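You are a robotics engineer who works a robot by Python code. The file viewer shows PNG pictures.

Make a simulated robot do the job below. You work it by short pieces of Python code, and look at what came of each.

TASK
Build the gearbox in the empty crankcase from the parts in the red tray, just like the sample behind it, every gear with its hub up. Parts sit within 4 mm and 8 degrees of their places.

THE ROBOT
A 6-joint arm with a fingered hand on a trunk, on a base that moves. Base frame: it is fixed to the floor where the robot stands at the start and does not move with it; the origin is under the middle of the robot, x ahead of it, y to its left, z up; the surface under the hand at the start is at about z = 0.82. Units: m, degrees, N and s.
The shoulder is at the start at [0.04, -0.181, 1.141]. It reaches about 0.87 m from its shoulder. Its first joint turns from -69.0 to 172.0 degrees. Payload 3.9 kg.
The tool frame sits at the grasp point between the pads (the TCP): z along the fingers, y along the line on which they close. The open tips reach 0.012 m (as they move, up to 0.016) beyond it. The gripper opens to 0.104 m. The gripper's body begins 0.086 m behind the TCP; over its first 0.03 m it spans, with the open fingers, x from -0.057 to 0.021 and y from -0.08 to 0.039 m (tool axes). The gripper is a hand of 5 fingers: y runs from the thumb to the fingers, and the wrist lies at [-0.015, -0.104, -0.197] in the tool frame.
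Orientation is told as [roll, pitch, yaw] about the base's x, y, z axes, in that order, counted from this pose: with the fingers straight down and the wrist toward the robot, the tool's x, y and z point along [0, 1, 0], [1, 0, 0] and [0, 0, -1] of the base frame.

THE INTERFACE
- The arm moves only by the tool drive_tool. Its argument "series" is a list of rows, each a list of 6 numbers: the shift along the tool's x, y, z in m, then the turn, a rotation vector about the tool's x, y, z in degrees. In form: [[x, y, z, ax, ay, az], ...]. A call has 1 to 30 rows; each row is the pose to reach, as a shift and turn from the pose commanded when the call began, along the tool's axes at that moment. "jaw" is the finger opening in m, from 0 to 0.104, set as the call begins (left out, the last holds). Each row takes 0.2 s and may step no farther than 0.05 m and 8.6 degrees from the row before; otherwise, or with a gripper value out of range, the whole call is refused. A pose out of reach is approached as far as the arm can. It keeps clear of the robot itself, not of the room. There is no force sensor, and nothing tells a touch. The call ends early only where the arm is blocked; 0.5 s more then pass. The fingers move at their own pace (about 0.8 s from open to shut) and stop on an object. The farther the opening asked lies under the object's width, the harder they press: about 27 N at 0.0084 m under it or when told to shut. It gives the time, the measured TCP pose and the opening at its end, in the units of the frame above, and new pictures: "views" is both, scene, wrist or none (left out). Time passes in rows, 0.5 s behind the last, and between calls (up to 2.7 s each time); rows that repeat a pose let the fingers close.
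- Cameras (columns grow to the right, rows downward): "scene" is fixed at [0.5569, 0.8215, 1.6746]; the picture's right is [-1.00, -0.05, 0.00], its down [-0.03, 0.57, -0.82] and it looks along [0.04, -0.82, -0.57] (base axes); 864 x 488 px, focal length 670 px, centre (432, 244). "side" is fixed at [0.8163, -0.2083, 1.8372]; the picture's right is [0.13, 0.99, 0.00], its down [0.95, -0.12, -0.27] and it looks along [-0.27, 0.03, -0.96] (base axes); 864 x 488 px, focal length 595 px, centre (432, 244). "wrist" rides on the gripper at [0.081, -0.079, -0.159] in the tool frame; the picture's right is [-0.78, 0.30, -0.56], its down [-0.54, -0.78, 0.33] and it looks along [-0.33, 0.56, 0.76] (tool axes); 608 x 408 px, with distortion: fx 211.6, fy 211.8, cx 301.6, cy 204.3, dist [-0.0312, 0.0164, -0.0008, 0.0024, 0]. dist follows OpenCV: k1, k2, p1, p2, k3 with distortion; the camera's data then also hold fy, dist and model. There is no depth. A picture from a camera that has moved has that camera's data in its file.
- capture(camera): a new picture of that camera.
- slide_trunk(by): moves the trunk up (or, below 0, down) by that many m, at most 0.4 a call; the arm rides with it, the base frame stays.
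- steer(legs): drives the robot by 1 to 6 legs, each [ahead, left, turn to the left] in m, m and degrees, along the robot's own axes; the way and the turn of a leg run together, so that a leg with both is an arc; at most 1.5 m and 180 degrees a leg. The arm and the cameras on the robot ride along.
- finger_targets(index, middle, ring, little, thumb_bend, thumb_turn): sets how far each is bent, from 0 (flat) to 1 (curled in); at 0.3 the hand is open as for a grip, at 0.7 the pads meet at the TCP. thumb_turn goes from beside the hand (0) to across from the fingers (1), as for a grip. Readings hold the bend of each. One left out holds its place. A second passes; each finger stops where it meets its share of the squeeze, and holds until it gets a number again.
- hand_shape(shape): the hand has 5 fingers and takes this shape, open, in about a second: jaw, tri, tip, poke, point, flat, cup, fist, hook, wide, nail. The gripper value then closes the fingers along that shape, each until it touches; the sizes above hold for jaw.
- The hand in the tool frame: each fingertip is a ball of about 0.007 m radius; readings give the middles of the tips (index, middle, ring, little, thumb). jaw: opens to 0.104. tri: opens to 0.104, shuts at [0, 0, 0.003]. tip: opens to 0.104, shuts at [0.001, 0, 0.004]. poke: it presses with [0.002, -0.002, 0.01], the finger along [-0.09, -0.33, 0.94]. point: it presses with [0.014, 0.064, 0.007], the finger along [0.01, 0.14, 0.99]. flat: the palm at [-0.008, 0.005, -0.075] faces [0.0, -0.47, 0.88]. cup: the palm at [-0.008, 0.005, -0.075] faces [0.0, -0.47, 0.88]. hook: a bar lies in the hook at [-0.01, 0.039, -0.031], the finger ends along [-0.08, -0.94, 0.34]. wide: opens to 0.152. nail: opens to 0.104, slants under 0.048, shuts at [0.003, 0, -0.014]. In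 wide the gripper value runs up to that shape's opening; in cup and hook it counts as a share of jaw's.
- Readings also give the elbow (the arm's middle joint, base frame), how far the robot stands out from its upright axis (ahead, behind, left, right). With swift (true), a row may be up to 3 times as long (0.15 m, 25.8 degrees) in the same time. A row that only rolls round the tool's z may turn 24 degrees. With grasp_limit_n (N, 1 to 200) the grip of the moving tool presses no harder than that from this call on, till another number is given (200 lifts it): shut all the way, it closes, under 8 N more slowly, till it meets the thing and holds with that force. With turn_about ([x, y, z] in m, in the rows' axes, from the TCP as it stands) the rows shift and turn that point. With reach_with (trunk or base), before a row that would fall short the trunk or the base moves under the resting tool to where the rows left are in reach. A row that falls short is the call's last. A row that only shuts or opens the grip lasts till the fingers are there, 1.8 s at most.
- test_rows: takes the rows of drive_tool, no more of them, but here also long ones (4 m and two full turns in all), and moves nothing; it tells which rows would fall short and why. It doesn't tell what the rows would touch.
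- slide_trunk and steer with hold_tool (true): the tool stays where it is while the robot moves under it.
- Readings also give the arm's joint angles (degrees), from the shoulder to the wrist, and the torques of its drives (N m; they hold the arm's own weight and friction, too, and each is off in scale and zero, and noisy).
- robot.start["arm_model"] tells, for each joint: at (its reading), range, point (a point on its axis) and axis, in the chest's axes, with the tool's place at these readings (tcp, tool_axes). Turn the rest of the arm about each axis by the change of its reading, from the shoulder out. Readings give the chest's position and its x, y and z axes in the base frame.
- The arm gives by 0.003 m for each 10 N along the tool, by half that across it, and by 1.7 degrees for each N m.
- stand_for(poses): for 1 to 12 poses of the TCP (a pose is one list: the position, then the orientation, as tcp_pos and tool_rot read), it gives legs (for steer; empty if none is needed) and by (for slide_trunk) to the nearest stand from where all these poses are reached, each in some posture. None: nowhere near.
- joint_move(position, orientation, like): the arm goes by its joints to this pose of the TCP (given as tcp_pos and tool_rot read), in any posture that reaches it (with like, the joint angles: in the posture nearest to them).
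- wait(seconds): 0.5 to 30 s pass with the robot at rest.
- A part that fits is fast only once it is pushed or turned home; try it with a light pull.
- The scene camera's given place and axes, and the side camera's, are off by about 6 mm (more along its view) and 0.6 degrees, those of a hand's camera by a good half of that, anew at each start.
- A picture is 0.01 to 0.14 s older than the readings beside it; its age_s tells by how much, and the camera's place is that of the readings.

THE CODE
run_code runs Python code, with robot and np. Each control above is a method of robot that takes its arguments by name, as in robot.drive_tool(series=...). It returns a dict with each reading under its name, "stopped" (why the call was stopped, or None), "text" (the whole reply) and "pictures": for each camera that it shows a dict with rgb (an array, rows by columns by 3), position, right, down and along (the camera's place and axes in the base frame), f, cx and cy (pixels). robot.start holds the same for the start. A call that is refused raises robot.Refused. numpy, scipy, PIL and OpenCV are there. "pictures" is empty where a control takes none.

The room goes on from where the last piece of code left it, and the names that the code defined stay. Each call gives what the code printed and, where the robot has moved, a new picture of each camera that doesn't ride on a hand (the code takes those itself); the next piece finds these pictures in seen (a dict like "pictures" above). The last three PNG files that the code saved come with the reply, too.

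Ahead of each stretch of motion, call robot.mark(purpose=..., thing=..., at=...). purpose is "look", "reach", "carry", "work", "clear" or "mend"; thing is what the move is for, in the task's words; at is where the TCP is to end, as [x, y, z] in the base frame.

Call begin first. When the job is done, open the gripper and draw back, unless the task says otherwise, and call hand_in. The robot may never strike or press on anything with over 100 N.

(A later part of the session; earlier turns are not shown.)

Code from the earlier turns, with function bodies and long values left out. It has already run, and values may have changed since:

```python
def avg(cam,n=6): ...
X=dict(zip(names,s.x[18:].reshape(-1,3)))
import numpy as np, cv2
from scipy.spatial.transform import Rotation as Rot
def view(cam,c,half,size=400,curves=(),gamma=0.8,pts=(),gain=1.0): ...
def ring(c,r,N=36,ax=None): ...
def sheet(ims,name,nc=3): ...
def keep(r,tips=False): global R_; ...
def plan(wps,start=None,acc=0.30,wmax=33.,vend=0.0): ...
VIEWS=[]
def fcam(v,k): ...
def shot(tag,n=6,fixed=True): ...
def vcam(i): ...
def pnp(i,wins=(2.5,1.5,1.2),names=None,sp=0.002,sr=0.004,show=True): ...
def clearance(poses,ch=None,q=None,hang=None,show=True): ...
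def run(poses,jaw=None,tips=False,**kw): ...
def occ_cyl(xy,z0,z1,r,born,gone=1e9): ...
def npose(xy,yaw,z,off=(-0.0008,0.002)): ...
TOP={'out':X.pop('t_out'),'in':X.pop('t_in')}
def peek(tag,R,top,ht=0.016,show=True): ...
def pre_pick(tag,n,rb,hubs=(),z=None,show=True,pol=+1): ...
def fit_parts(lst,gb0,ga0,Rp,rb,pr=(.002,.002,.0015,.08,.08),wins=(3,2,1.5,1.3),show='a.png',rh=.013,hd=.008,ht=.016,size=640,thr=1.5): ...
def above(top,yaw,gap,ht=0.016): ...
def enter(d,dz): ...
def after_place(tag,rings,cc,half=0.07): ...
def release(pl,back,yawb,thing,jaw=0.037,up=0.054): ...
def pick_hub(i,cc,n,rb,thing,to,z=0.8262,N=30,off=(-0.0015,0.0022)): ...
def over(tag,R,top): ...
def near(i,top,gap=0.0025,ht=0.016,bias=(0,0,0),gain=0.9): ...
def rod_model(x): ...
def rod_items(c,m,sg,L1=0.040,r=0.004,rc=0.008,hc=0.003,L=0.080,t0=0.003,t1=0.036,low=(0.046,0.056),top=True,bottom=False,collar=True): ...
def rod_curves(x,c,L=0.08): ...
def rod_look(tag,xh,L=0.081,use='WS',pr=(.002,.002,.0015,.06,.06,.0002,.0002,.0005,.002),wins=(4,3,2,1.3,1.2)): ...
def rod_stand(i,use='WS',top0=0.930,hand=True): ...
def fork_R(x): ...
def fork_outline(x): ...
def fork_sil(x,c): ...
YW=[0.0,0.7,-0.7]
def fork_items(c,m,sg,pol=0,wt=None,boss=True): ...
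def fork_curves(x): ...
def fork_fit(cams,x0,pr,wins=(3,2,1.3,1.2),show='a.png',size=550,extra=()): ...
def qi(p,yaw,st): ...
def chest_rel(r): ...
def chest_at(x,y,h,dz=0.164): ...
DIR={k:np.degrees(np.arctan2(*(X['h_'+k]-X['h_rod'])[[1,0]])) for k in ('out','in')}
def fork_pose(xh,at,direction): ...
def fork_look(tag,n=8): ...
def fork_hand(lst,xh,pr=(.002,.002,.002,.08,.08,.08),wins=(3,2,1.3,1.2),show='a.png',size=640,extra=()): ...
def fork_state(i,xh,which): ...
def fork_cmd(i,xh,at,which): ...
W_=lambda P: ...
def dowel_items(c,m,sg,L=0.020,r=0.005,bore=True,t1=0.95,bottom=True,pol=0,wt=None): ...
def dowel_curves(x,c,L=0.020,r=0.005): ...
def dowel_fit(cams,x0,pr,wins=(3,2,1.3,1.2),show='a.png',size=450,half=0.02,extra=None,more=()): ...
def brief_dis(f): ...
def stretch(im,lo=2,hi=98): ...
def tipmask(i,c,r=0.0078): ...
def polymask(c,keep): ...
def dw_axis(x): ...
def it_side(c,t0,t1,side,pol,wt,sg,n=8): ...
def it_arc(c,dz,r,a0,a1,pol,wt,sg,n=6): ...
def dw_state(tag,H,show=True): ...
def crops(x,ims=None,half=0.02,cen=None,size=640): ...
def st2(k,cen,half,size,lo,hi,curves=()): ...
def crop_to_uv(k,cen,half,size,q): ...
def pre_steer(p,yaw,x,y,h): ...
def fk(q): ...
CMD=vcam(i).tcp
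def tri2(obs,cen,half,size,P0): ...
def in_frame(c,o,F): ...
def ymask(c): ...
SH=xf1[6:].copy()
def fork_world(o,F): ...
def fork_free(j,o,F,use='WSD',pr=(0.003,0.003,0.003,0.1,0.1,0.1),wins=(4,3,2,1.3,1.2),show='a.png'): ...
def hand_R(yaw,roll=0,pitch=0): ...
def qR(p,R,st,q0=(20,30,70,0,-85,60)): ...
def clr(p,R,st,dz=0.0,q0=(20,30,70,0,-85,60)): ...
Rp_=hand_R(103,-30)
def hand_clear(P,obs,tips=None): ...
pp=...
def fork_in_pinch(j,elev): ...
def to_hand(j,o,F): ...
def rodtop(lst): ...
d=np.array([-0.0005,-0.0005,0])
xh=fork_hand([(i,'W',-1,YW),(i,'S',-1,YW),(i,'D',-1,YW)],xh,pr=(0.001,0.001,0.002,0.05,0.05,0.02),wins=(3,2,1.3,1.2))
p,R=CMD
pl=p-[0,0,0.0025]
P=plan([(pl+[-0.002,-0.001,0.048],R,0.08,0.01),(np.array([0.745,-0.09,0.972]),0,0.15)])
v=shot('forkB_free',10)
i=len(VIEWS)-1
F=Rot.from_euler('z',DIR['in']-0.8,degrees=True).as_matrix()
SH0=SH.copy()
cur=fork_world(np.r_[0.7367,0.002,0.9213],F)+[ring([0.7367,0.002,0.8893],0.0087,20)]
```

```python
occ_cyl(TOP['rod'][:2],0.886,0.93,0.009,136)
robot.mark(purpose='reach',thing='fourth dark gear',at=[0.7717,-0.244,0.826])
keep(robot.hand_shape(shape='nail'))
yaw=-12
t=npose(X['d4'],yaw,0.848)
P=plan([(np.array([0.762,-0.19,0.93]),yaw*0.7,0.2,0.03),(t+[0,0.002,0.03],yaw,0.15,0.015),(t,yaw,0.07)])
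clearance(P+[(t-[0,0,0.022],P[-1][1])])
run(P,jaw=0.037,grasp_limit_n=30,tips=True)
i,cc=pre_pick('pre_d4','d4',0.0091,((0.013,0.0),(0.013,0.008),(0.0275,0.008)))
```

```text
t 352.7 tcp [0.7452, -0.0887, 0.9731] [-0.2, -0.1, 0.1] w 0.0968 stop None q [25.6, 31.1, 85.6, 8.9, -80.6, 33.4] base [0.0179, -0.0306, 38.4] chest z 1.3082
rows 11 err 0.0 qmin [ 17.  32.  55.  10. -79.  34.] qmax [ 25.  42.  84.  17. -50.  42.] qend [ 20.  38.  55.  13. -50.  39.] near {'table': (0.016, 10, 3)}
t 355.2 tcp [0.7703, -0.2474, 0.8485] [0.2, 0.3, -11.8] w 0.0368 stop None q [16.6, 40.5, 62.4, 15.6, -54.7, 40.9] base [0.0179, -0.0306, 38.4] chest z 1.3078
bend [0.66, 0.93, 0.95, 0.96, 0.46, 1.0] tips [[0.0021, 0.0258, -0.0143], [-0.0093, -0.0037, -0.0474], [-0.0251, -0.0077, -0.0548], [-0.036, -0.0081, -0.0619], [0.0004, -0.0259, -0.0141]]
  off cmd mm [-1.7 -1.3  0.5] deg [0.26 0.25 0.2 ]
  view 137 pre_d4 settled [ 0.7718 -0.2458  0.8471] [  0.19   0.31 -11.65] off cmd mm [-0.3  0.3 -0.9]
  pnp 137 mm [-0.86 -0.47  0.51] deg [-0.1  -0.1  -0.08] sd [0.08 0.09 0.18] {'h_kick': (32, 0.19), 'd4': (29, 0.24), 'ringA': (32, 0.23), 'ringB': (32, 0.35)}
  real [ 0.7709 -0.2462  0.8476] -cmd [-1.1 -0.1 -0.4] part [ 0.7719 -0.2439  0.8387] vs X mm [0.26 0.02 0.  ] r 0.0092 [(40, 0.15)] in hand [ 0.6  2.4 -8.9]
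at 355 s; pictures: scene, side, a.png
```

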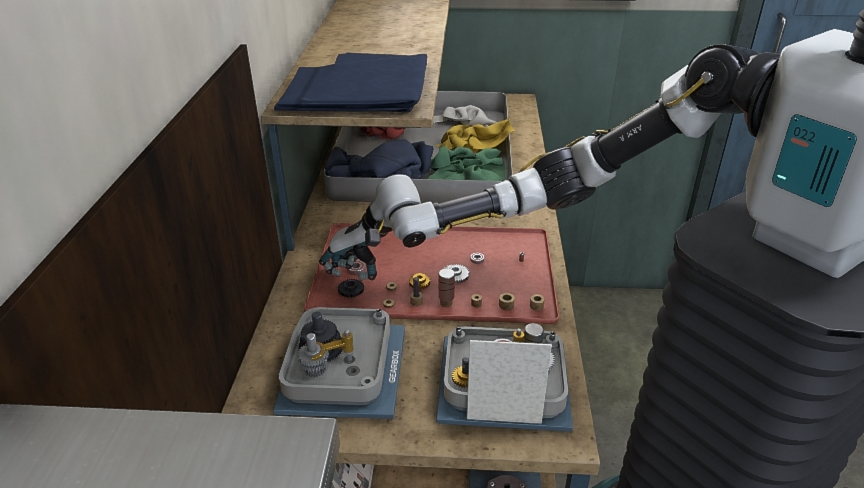

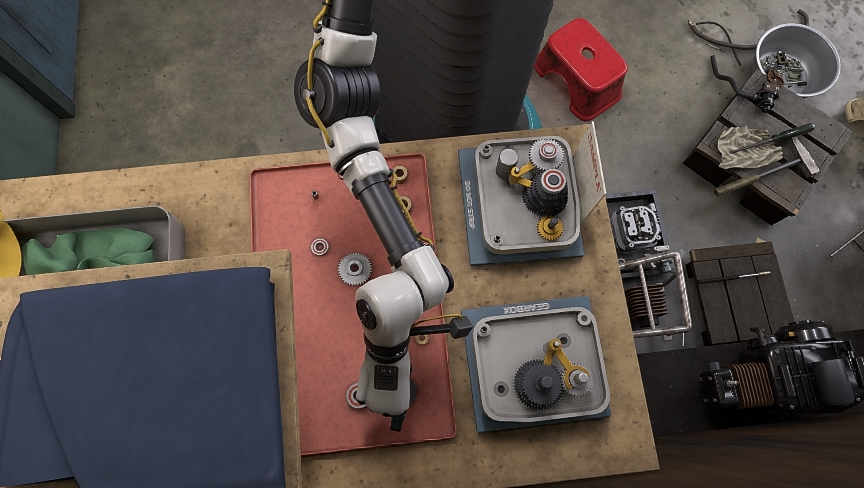

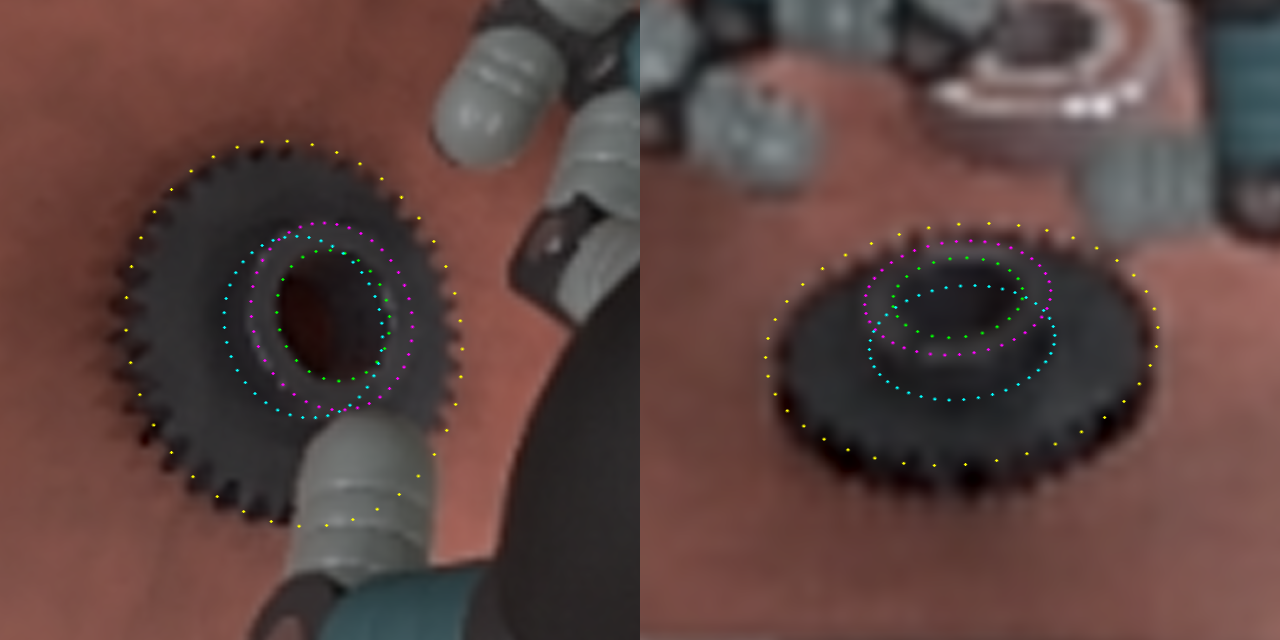

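```python
i=pick_hub(i,cc,'d4',0.0091,'fourth dark gear',[0.7905,-0.0259,0.92])
gb,ga=fit_parts([(i,'W','olhf'),(i,'S','ob')],np.array([-0.0015,0.0025,0.011]),np.array([0,0,1.0]),0.026,0.0091,show='c.png')
```

```text
t 356.4 tcp [0.7734, -0.245, 0.8269] [0.1, 0.3, -11.8] w 0.0368 stop None q [18.9, 38.3, 56.5, 13.7, -50.8, 39.5] base [0.0179, -0.0306, 38.4] chest z 1.3078
  off cmd mm [-0.7  1.3  0.3] deg [0.16 0.27 0.2 ]
t 358.3 tcp [0.7734, -0.2438, 0.8283] [0.1, 0.3, -11.7] w 0.0179 stop None q [19.1, 38.4, 56.4, 14.0, -50.8, 39.2] base [0.0179, -0.0306, 38.4] chest z 1.3091
bend [0.72, 0.99, 1.0, 1.0, 0.5, 1.0] tips [[0.0022, 0.0168, -0.0138], [-0.009, -0.0028, -0.0568], [-0.0246, -0.007, -0.0629], [-0.0364, -0.0068, -0.0677], [0.0023, -0.0198, -0.0144]]
  view 138 grip_d4 settled [ 0.7739 -0.2452  0.8268] [  0.17   0.23 -11.69] off cmd mm [-0.2  1.   0.2]
  real [ 0.7739 -0.2452  0.8279] -cmd [-0.2  1.1  1.2] moved [1.5 0.7 0. ] [(27, 0.4)] in hand [-1.1  1.7 10.8] tips z [0.8416 0.8424] radial [0.018  0.0187] torq [11.67, 12.12, -0.6, 4.58, -0.88, 0.38, 0.01]
t 359.8 tcp [0.7739, -0.2449, 0.8502] [0.1, 0.3, -11.8] w 0.017 stop None q [17.5, 40.2, 61.8, 15.2, -54.8, 40.6] base [0.0179, -0.0306, 38.4] chest z 1.3092
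bend [0.72, 1.0, 1.0, 1.0, 0.5, 1.0] tips [[0.0024, 0.0162, -0.0136], [-0.0091, -0.0017, -0.0585], [-0.0251, -0.006, -0.0651], [-0.0373, -0.0058, -0.0697], [0.0044, -0.0204, -0.0124]]
  off cmd mm [-0.2  1.4  1.6] deg [0.16 0.27 0.2 ]
  view 139 lift_d4 settled [ 0.7746 -0.2447  0.8484] [  0.17   0.16 -11.67] off cmd mm [ 0.5  1.5 -0.2]
  real [ 0.7736 -0.2444  0.8488] torq [13.13, 13.23, -0.6, 5.75, -1.38, 0.6, 0.03]
  in hand mm [-1.56  2.63 10.76] tilt [-1.95  3.19] dR [ 0.21 -0.   -0.01] sd [0.26 0.27 0.45] [0.72 0.69] [(10, 0.55), (18, 0.66), (6, 0.39), (7, 0.31), (7, 0.12), (10, 0.08), (14, 0.31), (30, 0.3), (20, 0.41)]
at 360 s; pictures: scene, side, a.png, b.png, c.png
```

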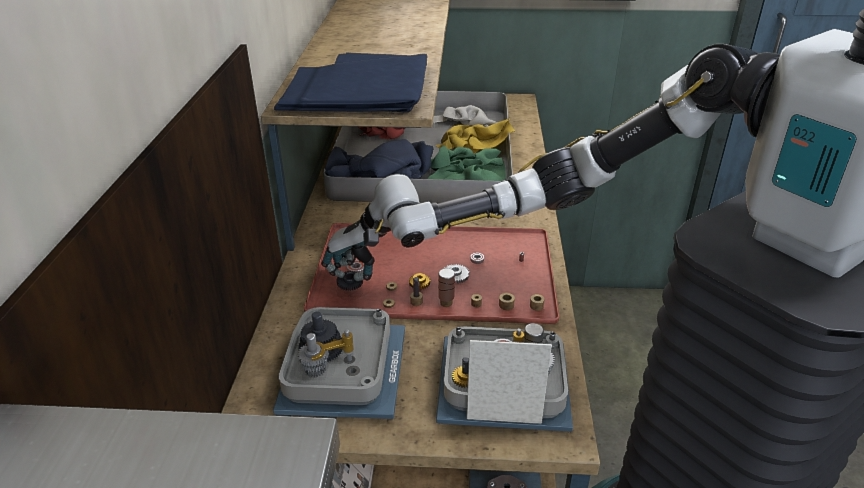

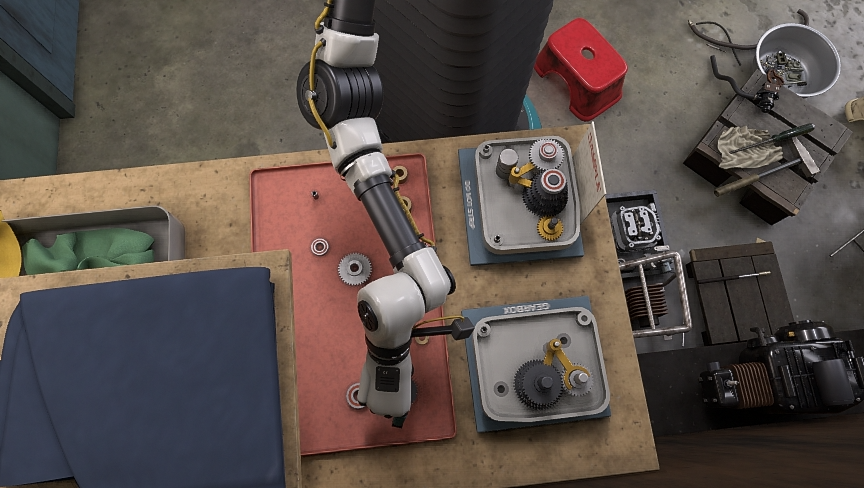

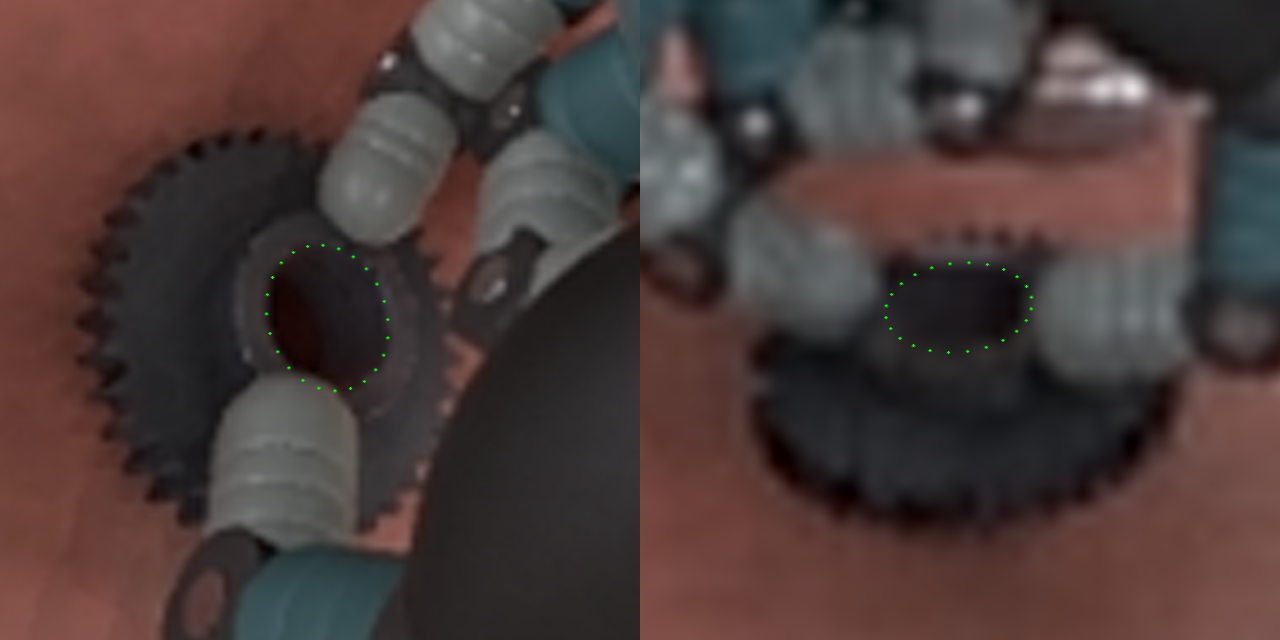

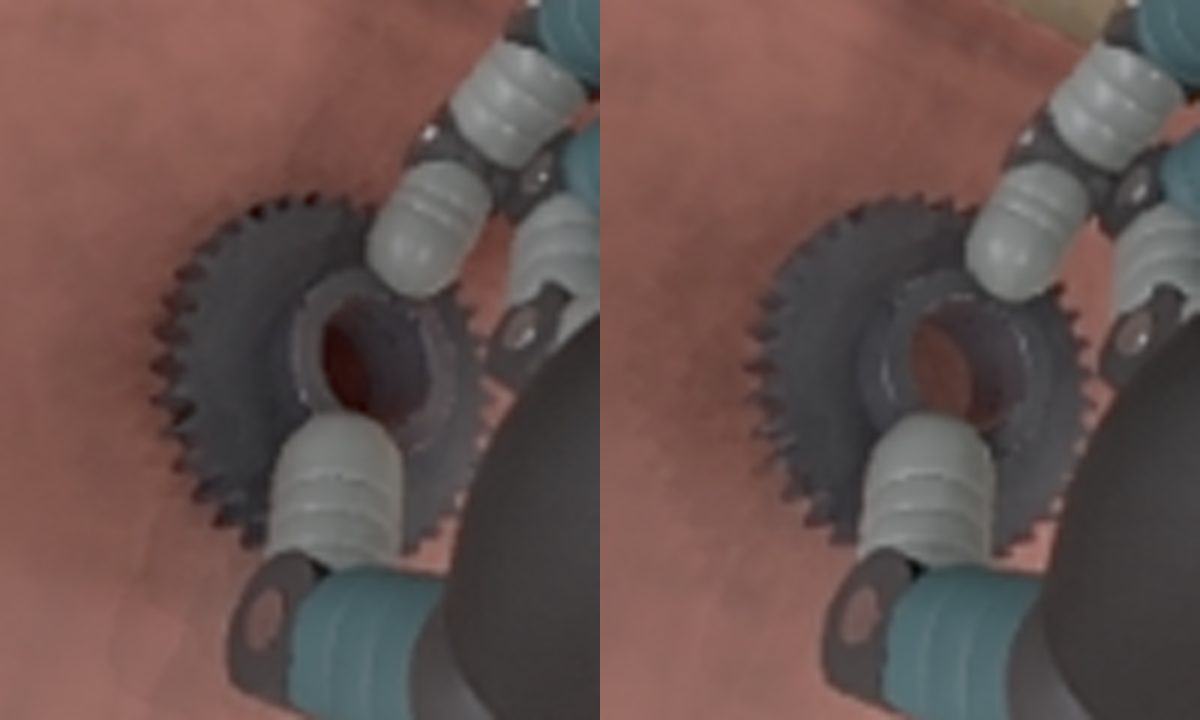

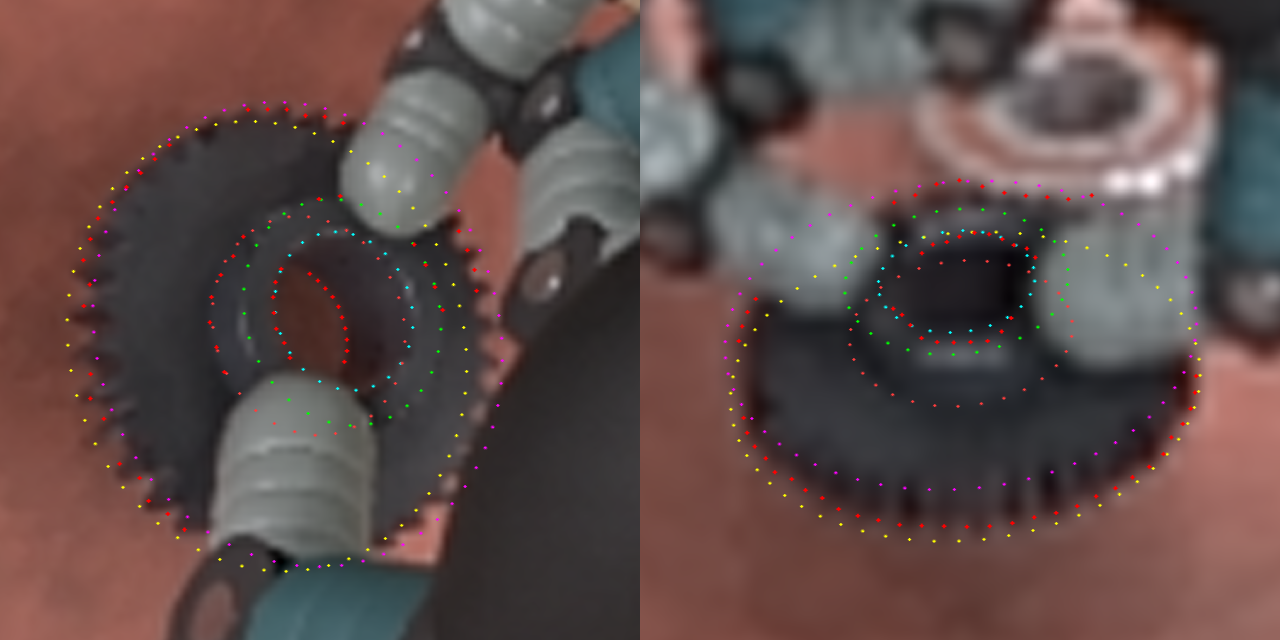

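```python
import inspect
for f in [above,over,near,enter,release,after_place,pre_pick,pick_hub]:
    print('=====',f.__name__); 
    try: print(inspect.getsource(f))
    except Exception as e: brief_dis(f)
```

```text
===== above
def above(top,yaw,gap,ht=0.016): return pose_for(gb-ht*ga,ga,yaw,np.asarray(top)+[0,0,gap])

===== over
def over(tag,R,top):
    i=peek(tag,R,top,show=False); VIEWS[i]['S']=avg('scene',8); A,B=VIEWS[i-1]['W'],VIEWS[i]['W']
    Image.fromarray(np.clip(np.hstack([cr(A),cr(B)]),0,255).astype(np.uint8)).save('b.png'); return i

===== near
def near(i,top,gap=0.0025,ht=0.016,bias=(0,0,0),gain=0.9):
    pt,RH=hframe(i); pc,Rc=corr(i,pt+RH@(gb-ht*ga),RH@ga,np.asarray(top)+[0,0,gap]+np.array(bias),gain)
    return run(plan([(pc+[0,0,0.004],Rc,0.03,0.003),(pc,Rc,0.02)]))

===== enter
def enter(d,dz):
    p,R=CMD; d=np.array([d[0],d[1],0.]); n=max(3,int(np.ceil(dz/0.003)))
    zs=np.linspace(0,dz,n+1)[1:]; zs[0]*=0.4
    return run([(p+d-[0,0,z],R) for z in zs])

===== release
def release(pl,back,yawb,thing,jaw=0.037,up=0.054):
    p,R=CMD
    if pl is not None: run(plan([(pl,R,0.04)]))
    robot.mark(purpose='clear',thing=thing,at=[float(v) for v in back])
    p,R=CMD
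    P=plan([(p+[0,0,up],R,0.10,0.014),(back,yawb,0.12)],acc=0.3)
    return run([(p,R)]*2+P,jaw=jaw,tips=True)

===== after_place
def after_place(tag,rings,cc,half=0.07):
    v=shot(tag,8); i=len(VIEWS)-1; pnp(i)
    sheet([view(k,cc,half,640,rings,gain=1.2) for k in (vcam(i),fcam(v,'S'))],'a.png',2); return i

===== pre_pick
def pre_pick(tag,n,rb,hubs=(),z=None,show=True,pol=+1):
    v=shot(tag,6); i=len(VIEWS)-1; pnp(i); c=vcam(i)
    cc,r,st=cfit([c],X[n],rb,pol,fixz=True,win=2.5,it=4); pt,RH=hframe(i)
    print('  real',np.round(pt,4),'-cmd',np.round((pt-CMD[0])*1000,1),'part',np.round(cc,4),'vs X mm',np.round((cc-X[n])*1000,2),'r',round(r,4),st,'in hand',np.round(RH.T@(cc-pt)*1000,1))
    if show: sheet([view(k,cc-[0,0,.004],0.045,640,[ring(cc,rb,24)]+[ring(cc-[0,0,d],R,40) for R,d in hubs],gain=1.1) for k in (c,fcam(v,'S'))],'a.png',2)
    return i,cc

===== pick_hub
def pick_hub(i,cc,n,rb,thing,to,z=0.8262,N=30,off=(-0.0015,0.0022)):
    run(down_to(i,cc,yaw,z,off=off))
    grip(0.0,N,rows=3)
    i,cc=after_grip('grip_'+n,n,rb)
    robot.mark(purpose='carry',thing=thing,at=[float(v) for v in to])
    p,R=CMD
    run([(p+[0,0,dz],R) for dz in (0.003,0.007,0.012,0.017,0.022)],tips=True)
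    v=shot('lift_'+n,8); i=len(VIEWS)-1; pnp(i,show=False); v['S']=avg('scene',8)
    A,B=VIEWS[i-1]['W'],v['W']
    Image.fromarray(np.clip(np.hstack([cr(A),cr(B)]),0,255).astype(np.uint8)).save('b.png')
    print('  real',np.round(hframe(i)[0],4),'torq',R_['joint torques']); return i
at 360 s; pictures: none, as the robot has not moved
```

```python
pa,Ra=above(TOP['out'],2,0.009)
print(pa, CMD[0])
p0=CMD[0]
P=plan([(np.array([p0[0]+0.003,p0[1]+0.02,0.955]),-10,0.15,0.04),(np.array([pa[0]-0.002,pa[1]-0.03,0.975]),Ra,0.15,0.012),(pa,Ra,0.05)],acc=0.2)
print(len(P)); clearance(P)
for p,R in P: print(np.round(p,3),end=' ')
```

```text
[ 0.7918 -0.0279  0.9558] [ 0.7741 -0.2463  0.8486]
15
rows 15 err 0.0 qmin [ 17.  23.  61.   5. -75.  27.] qmax [ 41.  45.  76.  20. -55.  41.] qend [ 41.  23.  61.   5. -71.  27.] near {}
[ 0.774 -0.245  0.854] [ 0.775 -0.243  0.867] [ 0.775 -0.239  0.888] [ 0.776 -0.234  0.915] [ 0.777 -0.223  0.942] [ 0.779 -0.199  0.957] [ 0.781 -0.17   0.962] [ 0.784 -0.141  0.965] [ 0.786 -0.112  0.969] [ 0.788 -0.084  0.972] [ 0.789 -0.062  0.974] [ 0.79  -0.049  0.969] [ 0.791 -0.041  0.964] [ 0.791 -0.032  0.959] [ 0.792 -0.028  0.956]
at 360 s; pictures: none, as the robot has not moved
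```

```python
robot.mark(purpose='carry',thing='fourth dark gear',at=[0.7905,-0.0259,0.921])
run(P,tips=True)
i=over('over_d4',0.0275,TOP['out'])
o=fit_parts([(i,'W','olhf'),(i,'S','ob')],gb,ga,0.026,0.0091); print(o)
```

```text
t 363.1 tcp [0.7923, -0.0291, 0.9571] [3.1, 2.1, 1.9] w 0.0165 stop None q [41.0, 23.0, 62.4, 4.9, -71.9, 27.3] base [0.0179, -0.0306, 38.4] chest z 1.308
bend [0.72, 1.0, 1.0, 1.0, 0.5, 1.0] tips [[0.0018, 0.0166, -0.0116], [-0.0091, -0.0017, -0.0585], [-0.0252, -0.004, -0.0651], [-0.0373, -0.0058, -0.0697], [0.0004, -0.0189, -0.0144]]
  off cmd mm [ 0.5 -1.2  1.3] deg [-0.1   0.15 -0.15]
  view 140 over_d4 settled [ 0.7925 -0.0289  0.9557] [2.98 2.1  1.74] off cmd mm [ 0.7 -1.  -0.1]
  real [ 0.7919 -0.0284  0.9551] -cmd mm [ 0.1 -0.5 -0.7] bottom-top mm [ 0.09 -0.5   8.29] axis [0.2 0.3] torq [19.35, 6.75, -0.63, 8.11, -1.23, 0.91, 0.11]
  in hand mm [-1.74  1.36 12.11] tilt [-0.58  5.6 ] dR [-0.27 -0.04  0.11] sd [0.24 0.26 0.35] [0.77 0.7 ] [(10, 0.6), (9, 0.92), (5, 0.14), (7, 0.41), (5, 0.46), (10, 0.16), (13, 0.32), (27, 0.36), (23, 0.46)]
(array([-0.0017,  0.0014,  0.0121]), array([-0.0101,  0.0972,  0.9952]))
at 363 s; pictures: scene, side, b.png, a.png
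```

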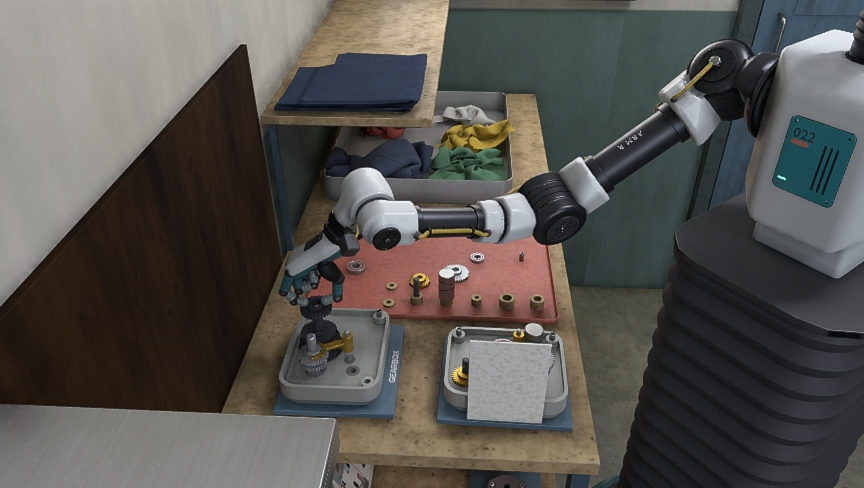

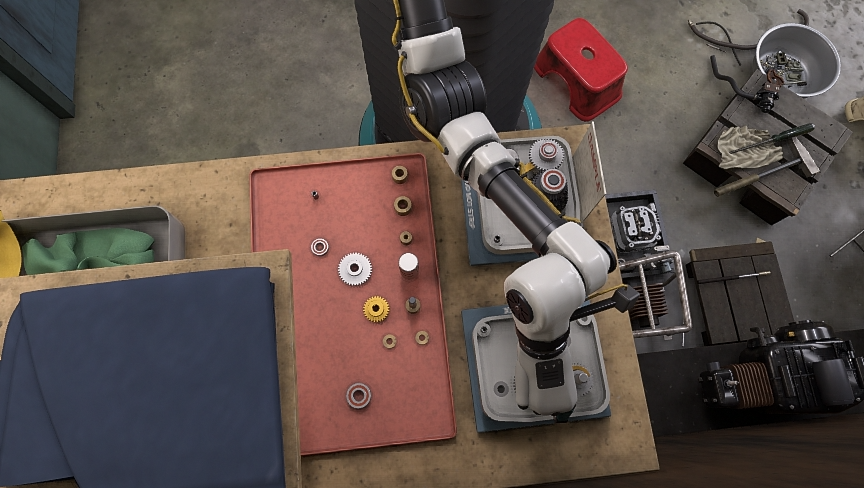

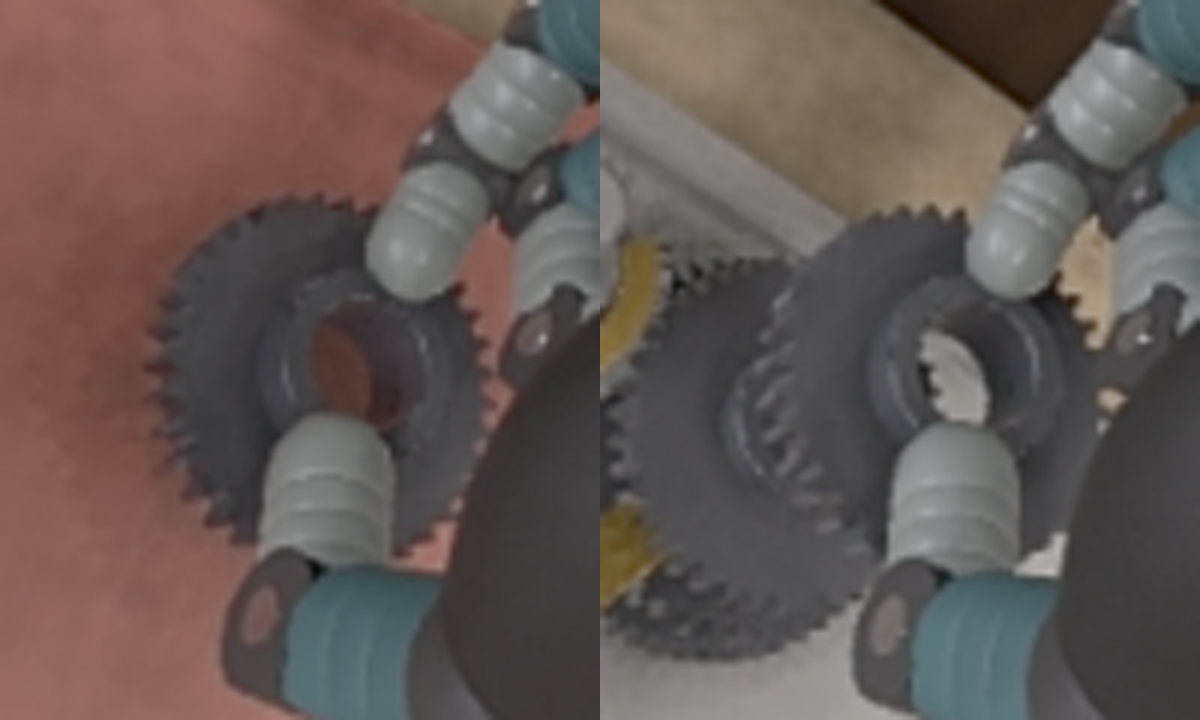

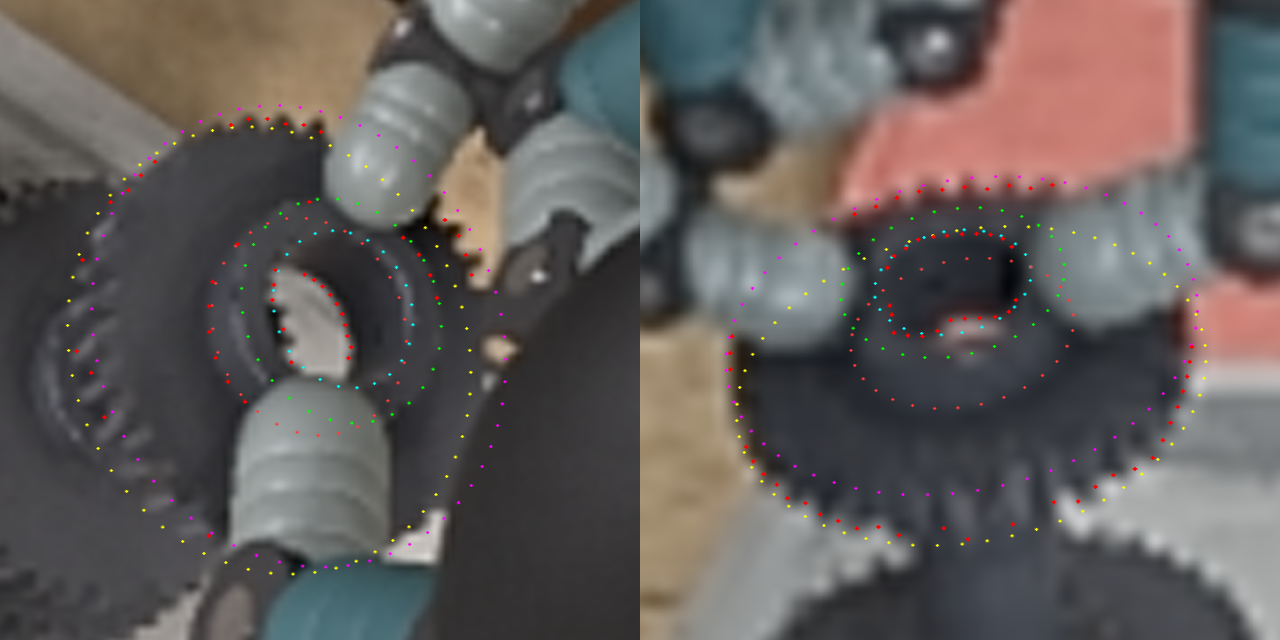

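```python
gb,ga=o
near(i,TOP['out'])
i=peek('near_d4',0.0275,TOP['out'])
```

```text
t 363.9 tcp [0.7931, -0.0276, 0.9493] [5.6, 0.5, 2.1] w 0.0165 stop None q [38.9, 23.6, 63.8, 7.1, -68.9, 28.4] base [0.0179, -0.0306, 38.4] chest z 1.308
  off cmd mm [ 1.1 -2.1  0.6] deg [ 0.02 -0.01 -0.01]
  view 141 near_d4 settled [ 0.7931 -0.0261  0.948 ] [5.64 0.62 2.09] off cmd mm [ 1.1 -0.6 -0.7]
  real [ 0.7925 -0.0255  0.9479] -cmd mm [ 0.5  0.  -0.8] bottom-top mm [0.36 0.53 2.41] axis [ 0.1 -0. ] torq [18.69, 6.68, -0.71, 7.87, -1.17, 0.91, 0.08]
at 364 s; pictures: scene, side, b.png
```

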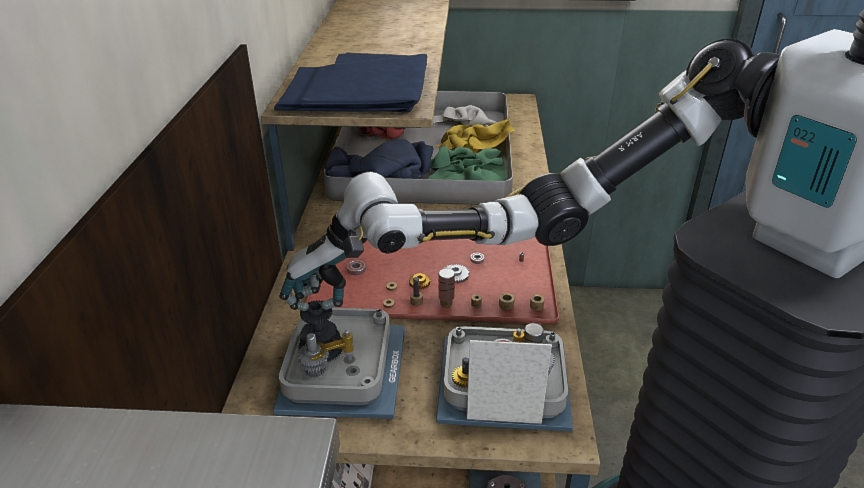

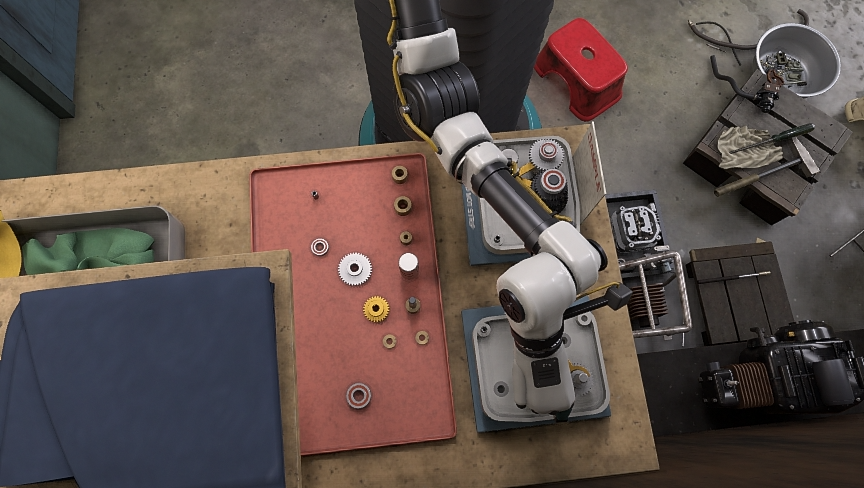

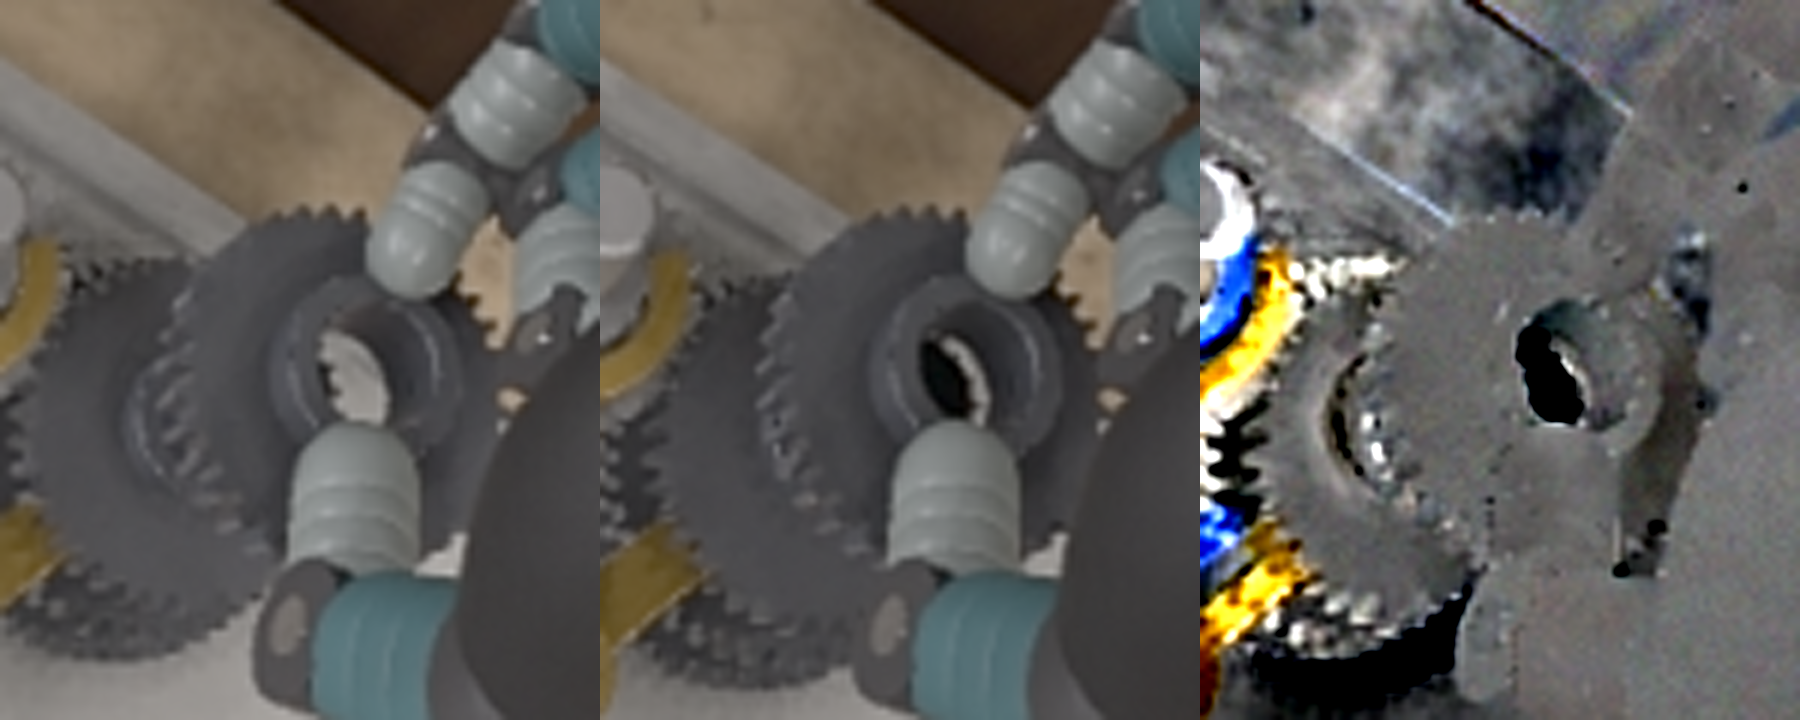

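```python
enter((-0.0008,-0.0005),0.010)
i=peek('enter_d4',0.0275,TOP['out'])
```

```text
t 365.0 tcp [0.7914, -0.0242, 0.9401] [5.6, 0.5, 2.1] w 0.0165 stop None q [38.4, 23.2, 63.0, 6.9, -67.6, 28.6] base [0.0179, -0.0306, 38.4] chest z 1.3079
  off cmd mm [0.2 1.8 1.4] deg [ 0.02 -0.01 -0.01]
  view 142 enter_d4 settled [ 0.7916 -0.025   0.9388] [5.7  0.64 2.12] off cmd mm [0.3 1.  0.1]
  real [ 0.7912 -0.0248  0.9387] -cmd mm [-0.1  1.2 -0. ] bottom-top mm [-0.96  1.2  -6.84] axis [-0. -0.] torq [19.63, 6.64, -0.49, 7.67, -1.23, 0.98, 0.04]
at 365 s; pictures: scene, side, b.png
```

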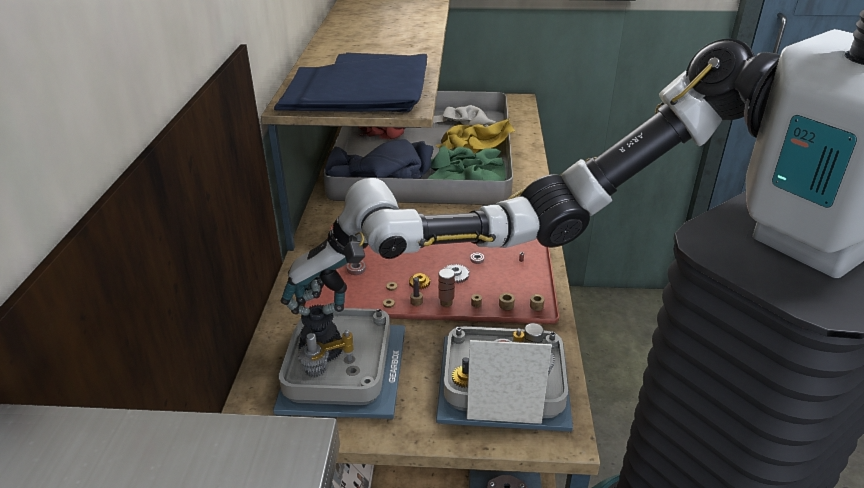

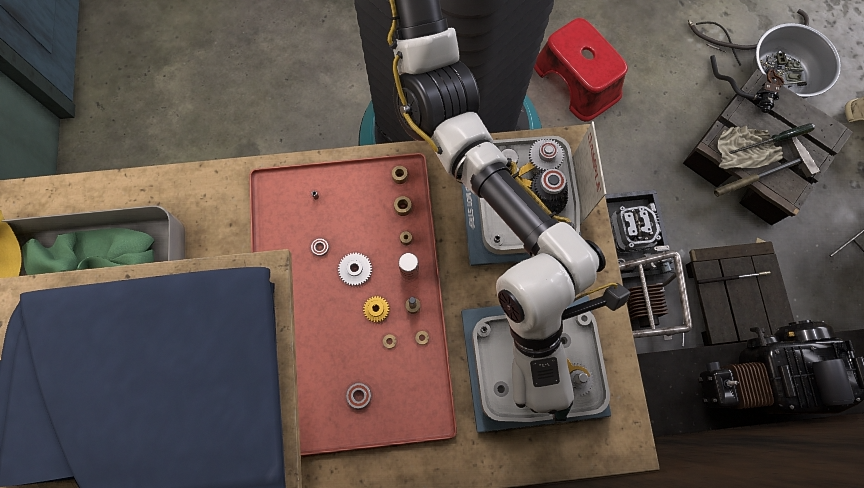

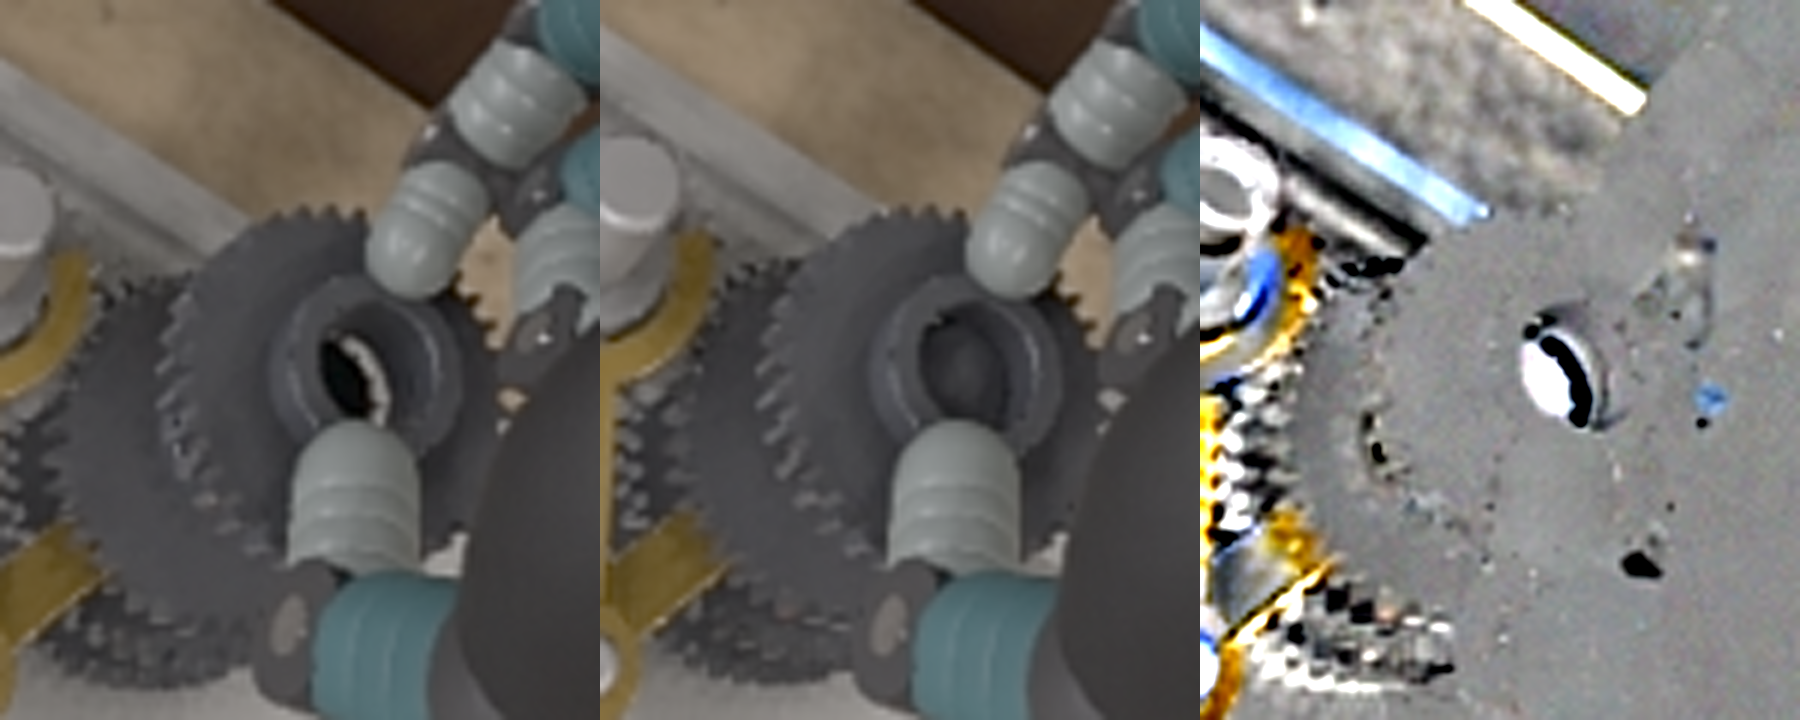

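```python
p,R=CMD
pl=np.array([p[0]+0.0002,p[1]-0.0008,0.9195])
back=np.array([0.765,-0.05,0.98])
release(pl,back,-6,'fourth dark gear')
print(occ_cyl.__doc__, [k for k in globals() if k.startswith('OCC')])
occ_cyl(TOP['out'][:2],0.9133,0.9215,0.0285,len(VIEWS))
c0=np.array([*TOP['out'][:2],0.9293])
i=after_place('placed_d4',[ring(c0,0.013,30),ring(c0-[0,0,0.008],0.0275,50),ring(TOP['out'],0.009,20)],c0,half=0.06)
```

```text
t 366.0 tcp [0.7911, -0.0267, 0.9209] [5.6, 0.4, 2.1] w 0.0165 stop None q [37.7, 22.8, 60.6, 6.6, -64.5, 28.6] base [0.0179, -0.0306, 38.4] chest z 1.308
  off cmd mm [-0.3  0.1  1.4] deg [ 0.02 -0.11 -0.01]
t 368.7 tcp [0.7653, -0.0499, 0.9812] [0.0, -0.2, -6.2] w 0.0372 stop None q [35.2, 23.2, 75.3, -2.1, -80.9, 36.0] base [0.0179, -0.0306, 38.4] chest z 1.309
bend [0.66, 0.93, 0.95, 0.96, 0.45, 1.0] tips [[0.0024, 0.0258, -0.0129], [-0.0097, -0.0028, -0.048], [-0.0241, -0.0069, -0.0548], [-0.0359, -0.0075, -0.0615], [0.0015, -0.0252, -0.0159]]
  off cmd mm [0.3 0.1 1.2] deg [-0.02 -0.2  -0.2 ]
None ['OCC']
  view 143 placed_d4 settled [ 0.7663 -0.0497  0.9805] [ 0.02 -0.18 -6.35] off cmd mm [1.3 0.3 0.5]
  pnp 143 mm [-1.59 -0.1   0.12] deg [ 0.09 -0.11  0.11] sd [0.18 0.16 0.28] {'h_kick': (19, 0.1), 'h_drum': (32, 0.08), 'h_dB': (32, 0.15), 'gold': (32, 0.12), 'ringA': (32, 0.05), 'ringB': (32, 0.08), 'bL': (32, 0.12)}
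at 369 s; pictures: scene, side, a.png
```

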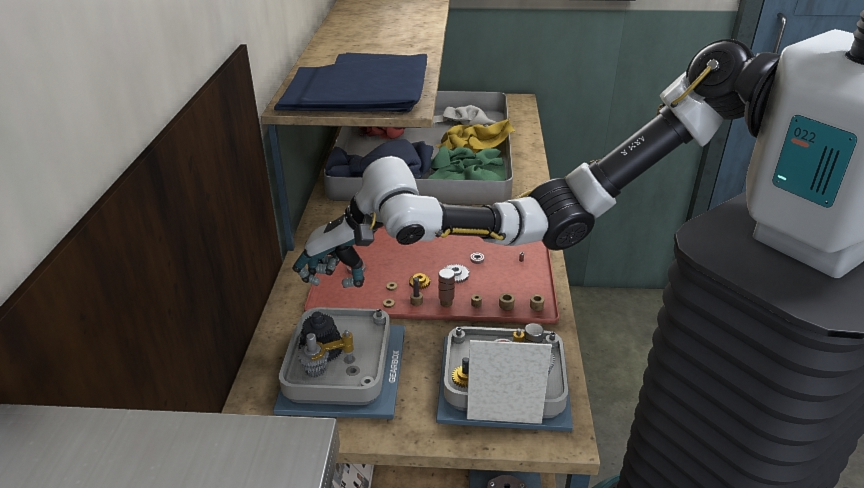

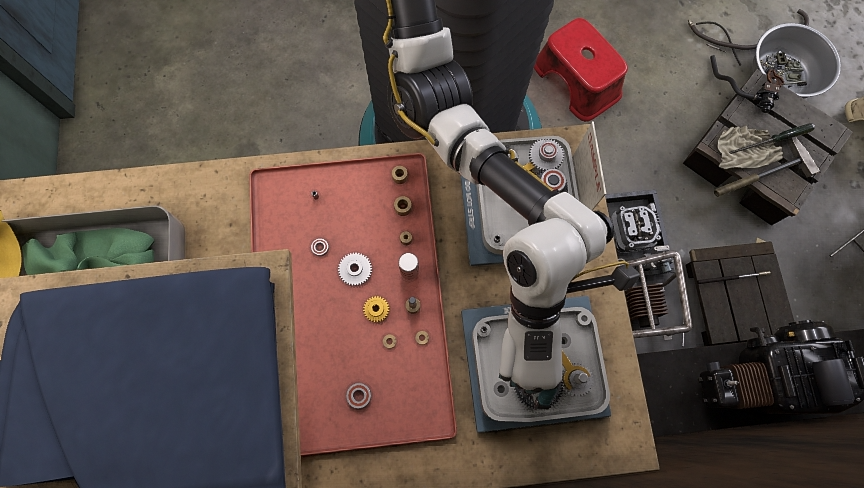

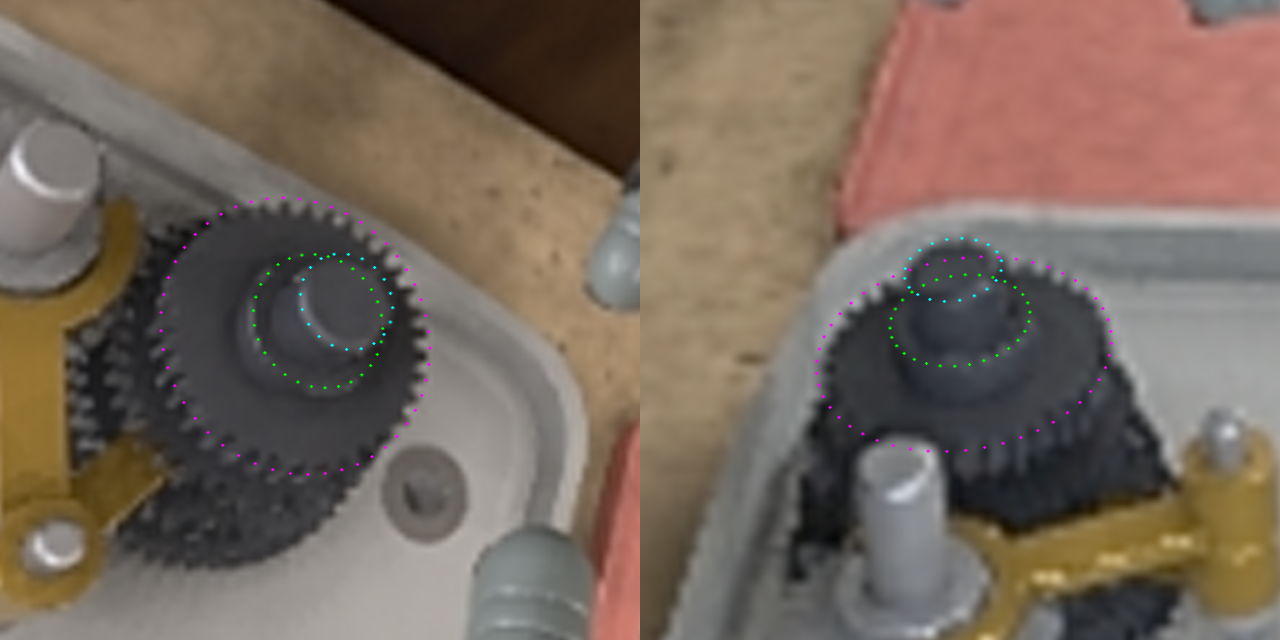

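```python
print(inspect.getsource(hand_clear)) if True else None
yaw=-60
pp,Rp_=npose(X['s4'],yaw,0.848)
print(pp)
P=plan([(np.array([0.66,-0.22,0.965]),-35,0.25,0.05),(np.array([pp[0]+0.004,pp[1]-0.002,0.90]),Rp_,0.15,0.03),(pp,Rp_,0.08)],acc=0.35)
clearance(P)
for p,R in P: print(np.round(p,3),end=' ')
```

```text
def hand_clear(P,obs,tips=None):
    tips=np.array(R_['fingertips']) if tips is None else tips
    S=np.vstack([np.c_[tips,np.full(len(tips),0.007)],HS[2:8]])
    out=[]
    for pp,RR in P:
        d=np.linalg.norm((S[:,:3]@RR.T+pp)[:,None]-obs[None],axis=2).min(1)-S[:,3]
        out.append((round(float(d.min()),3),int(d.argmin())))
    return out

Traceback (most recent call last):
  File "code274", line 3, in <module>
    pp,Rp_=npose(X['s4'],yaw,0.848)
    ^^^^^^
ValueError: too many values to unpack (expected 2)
at 369 s; pictures: none, as the robot has not moved
```

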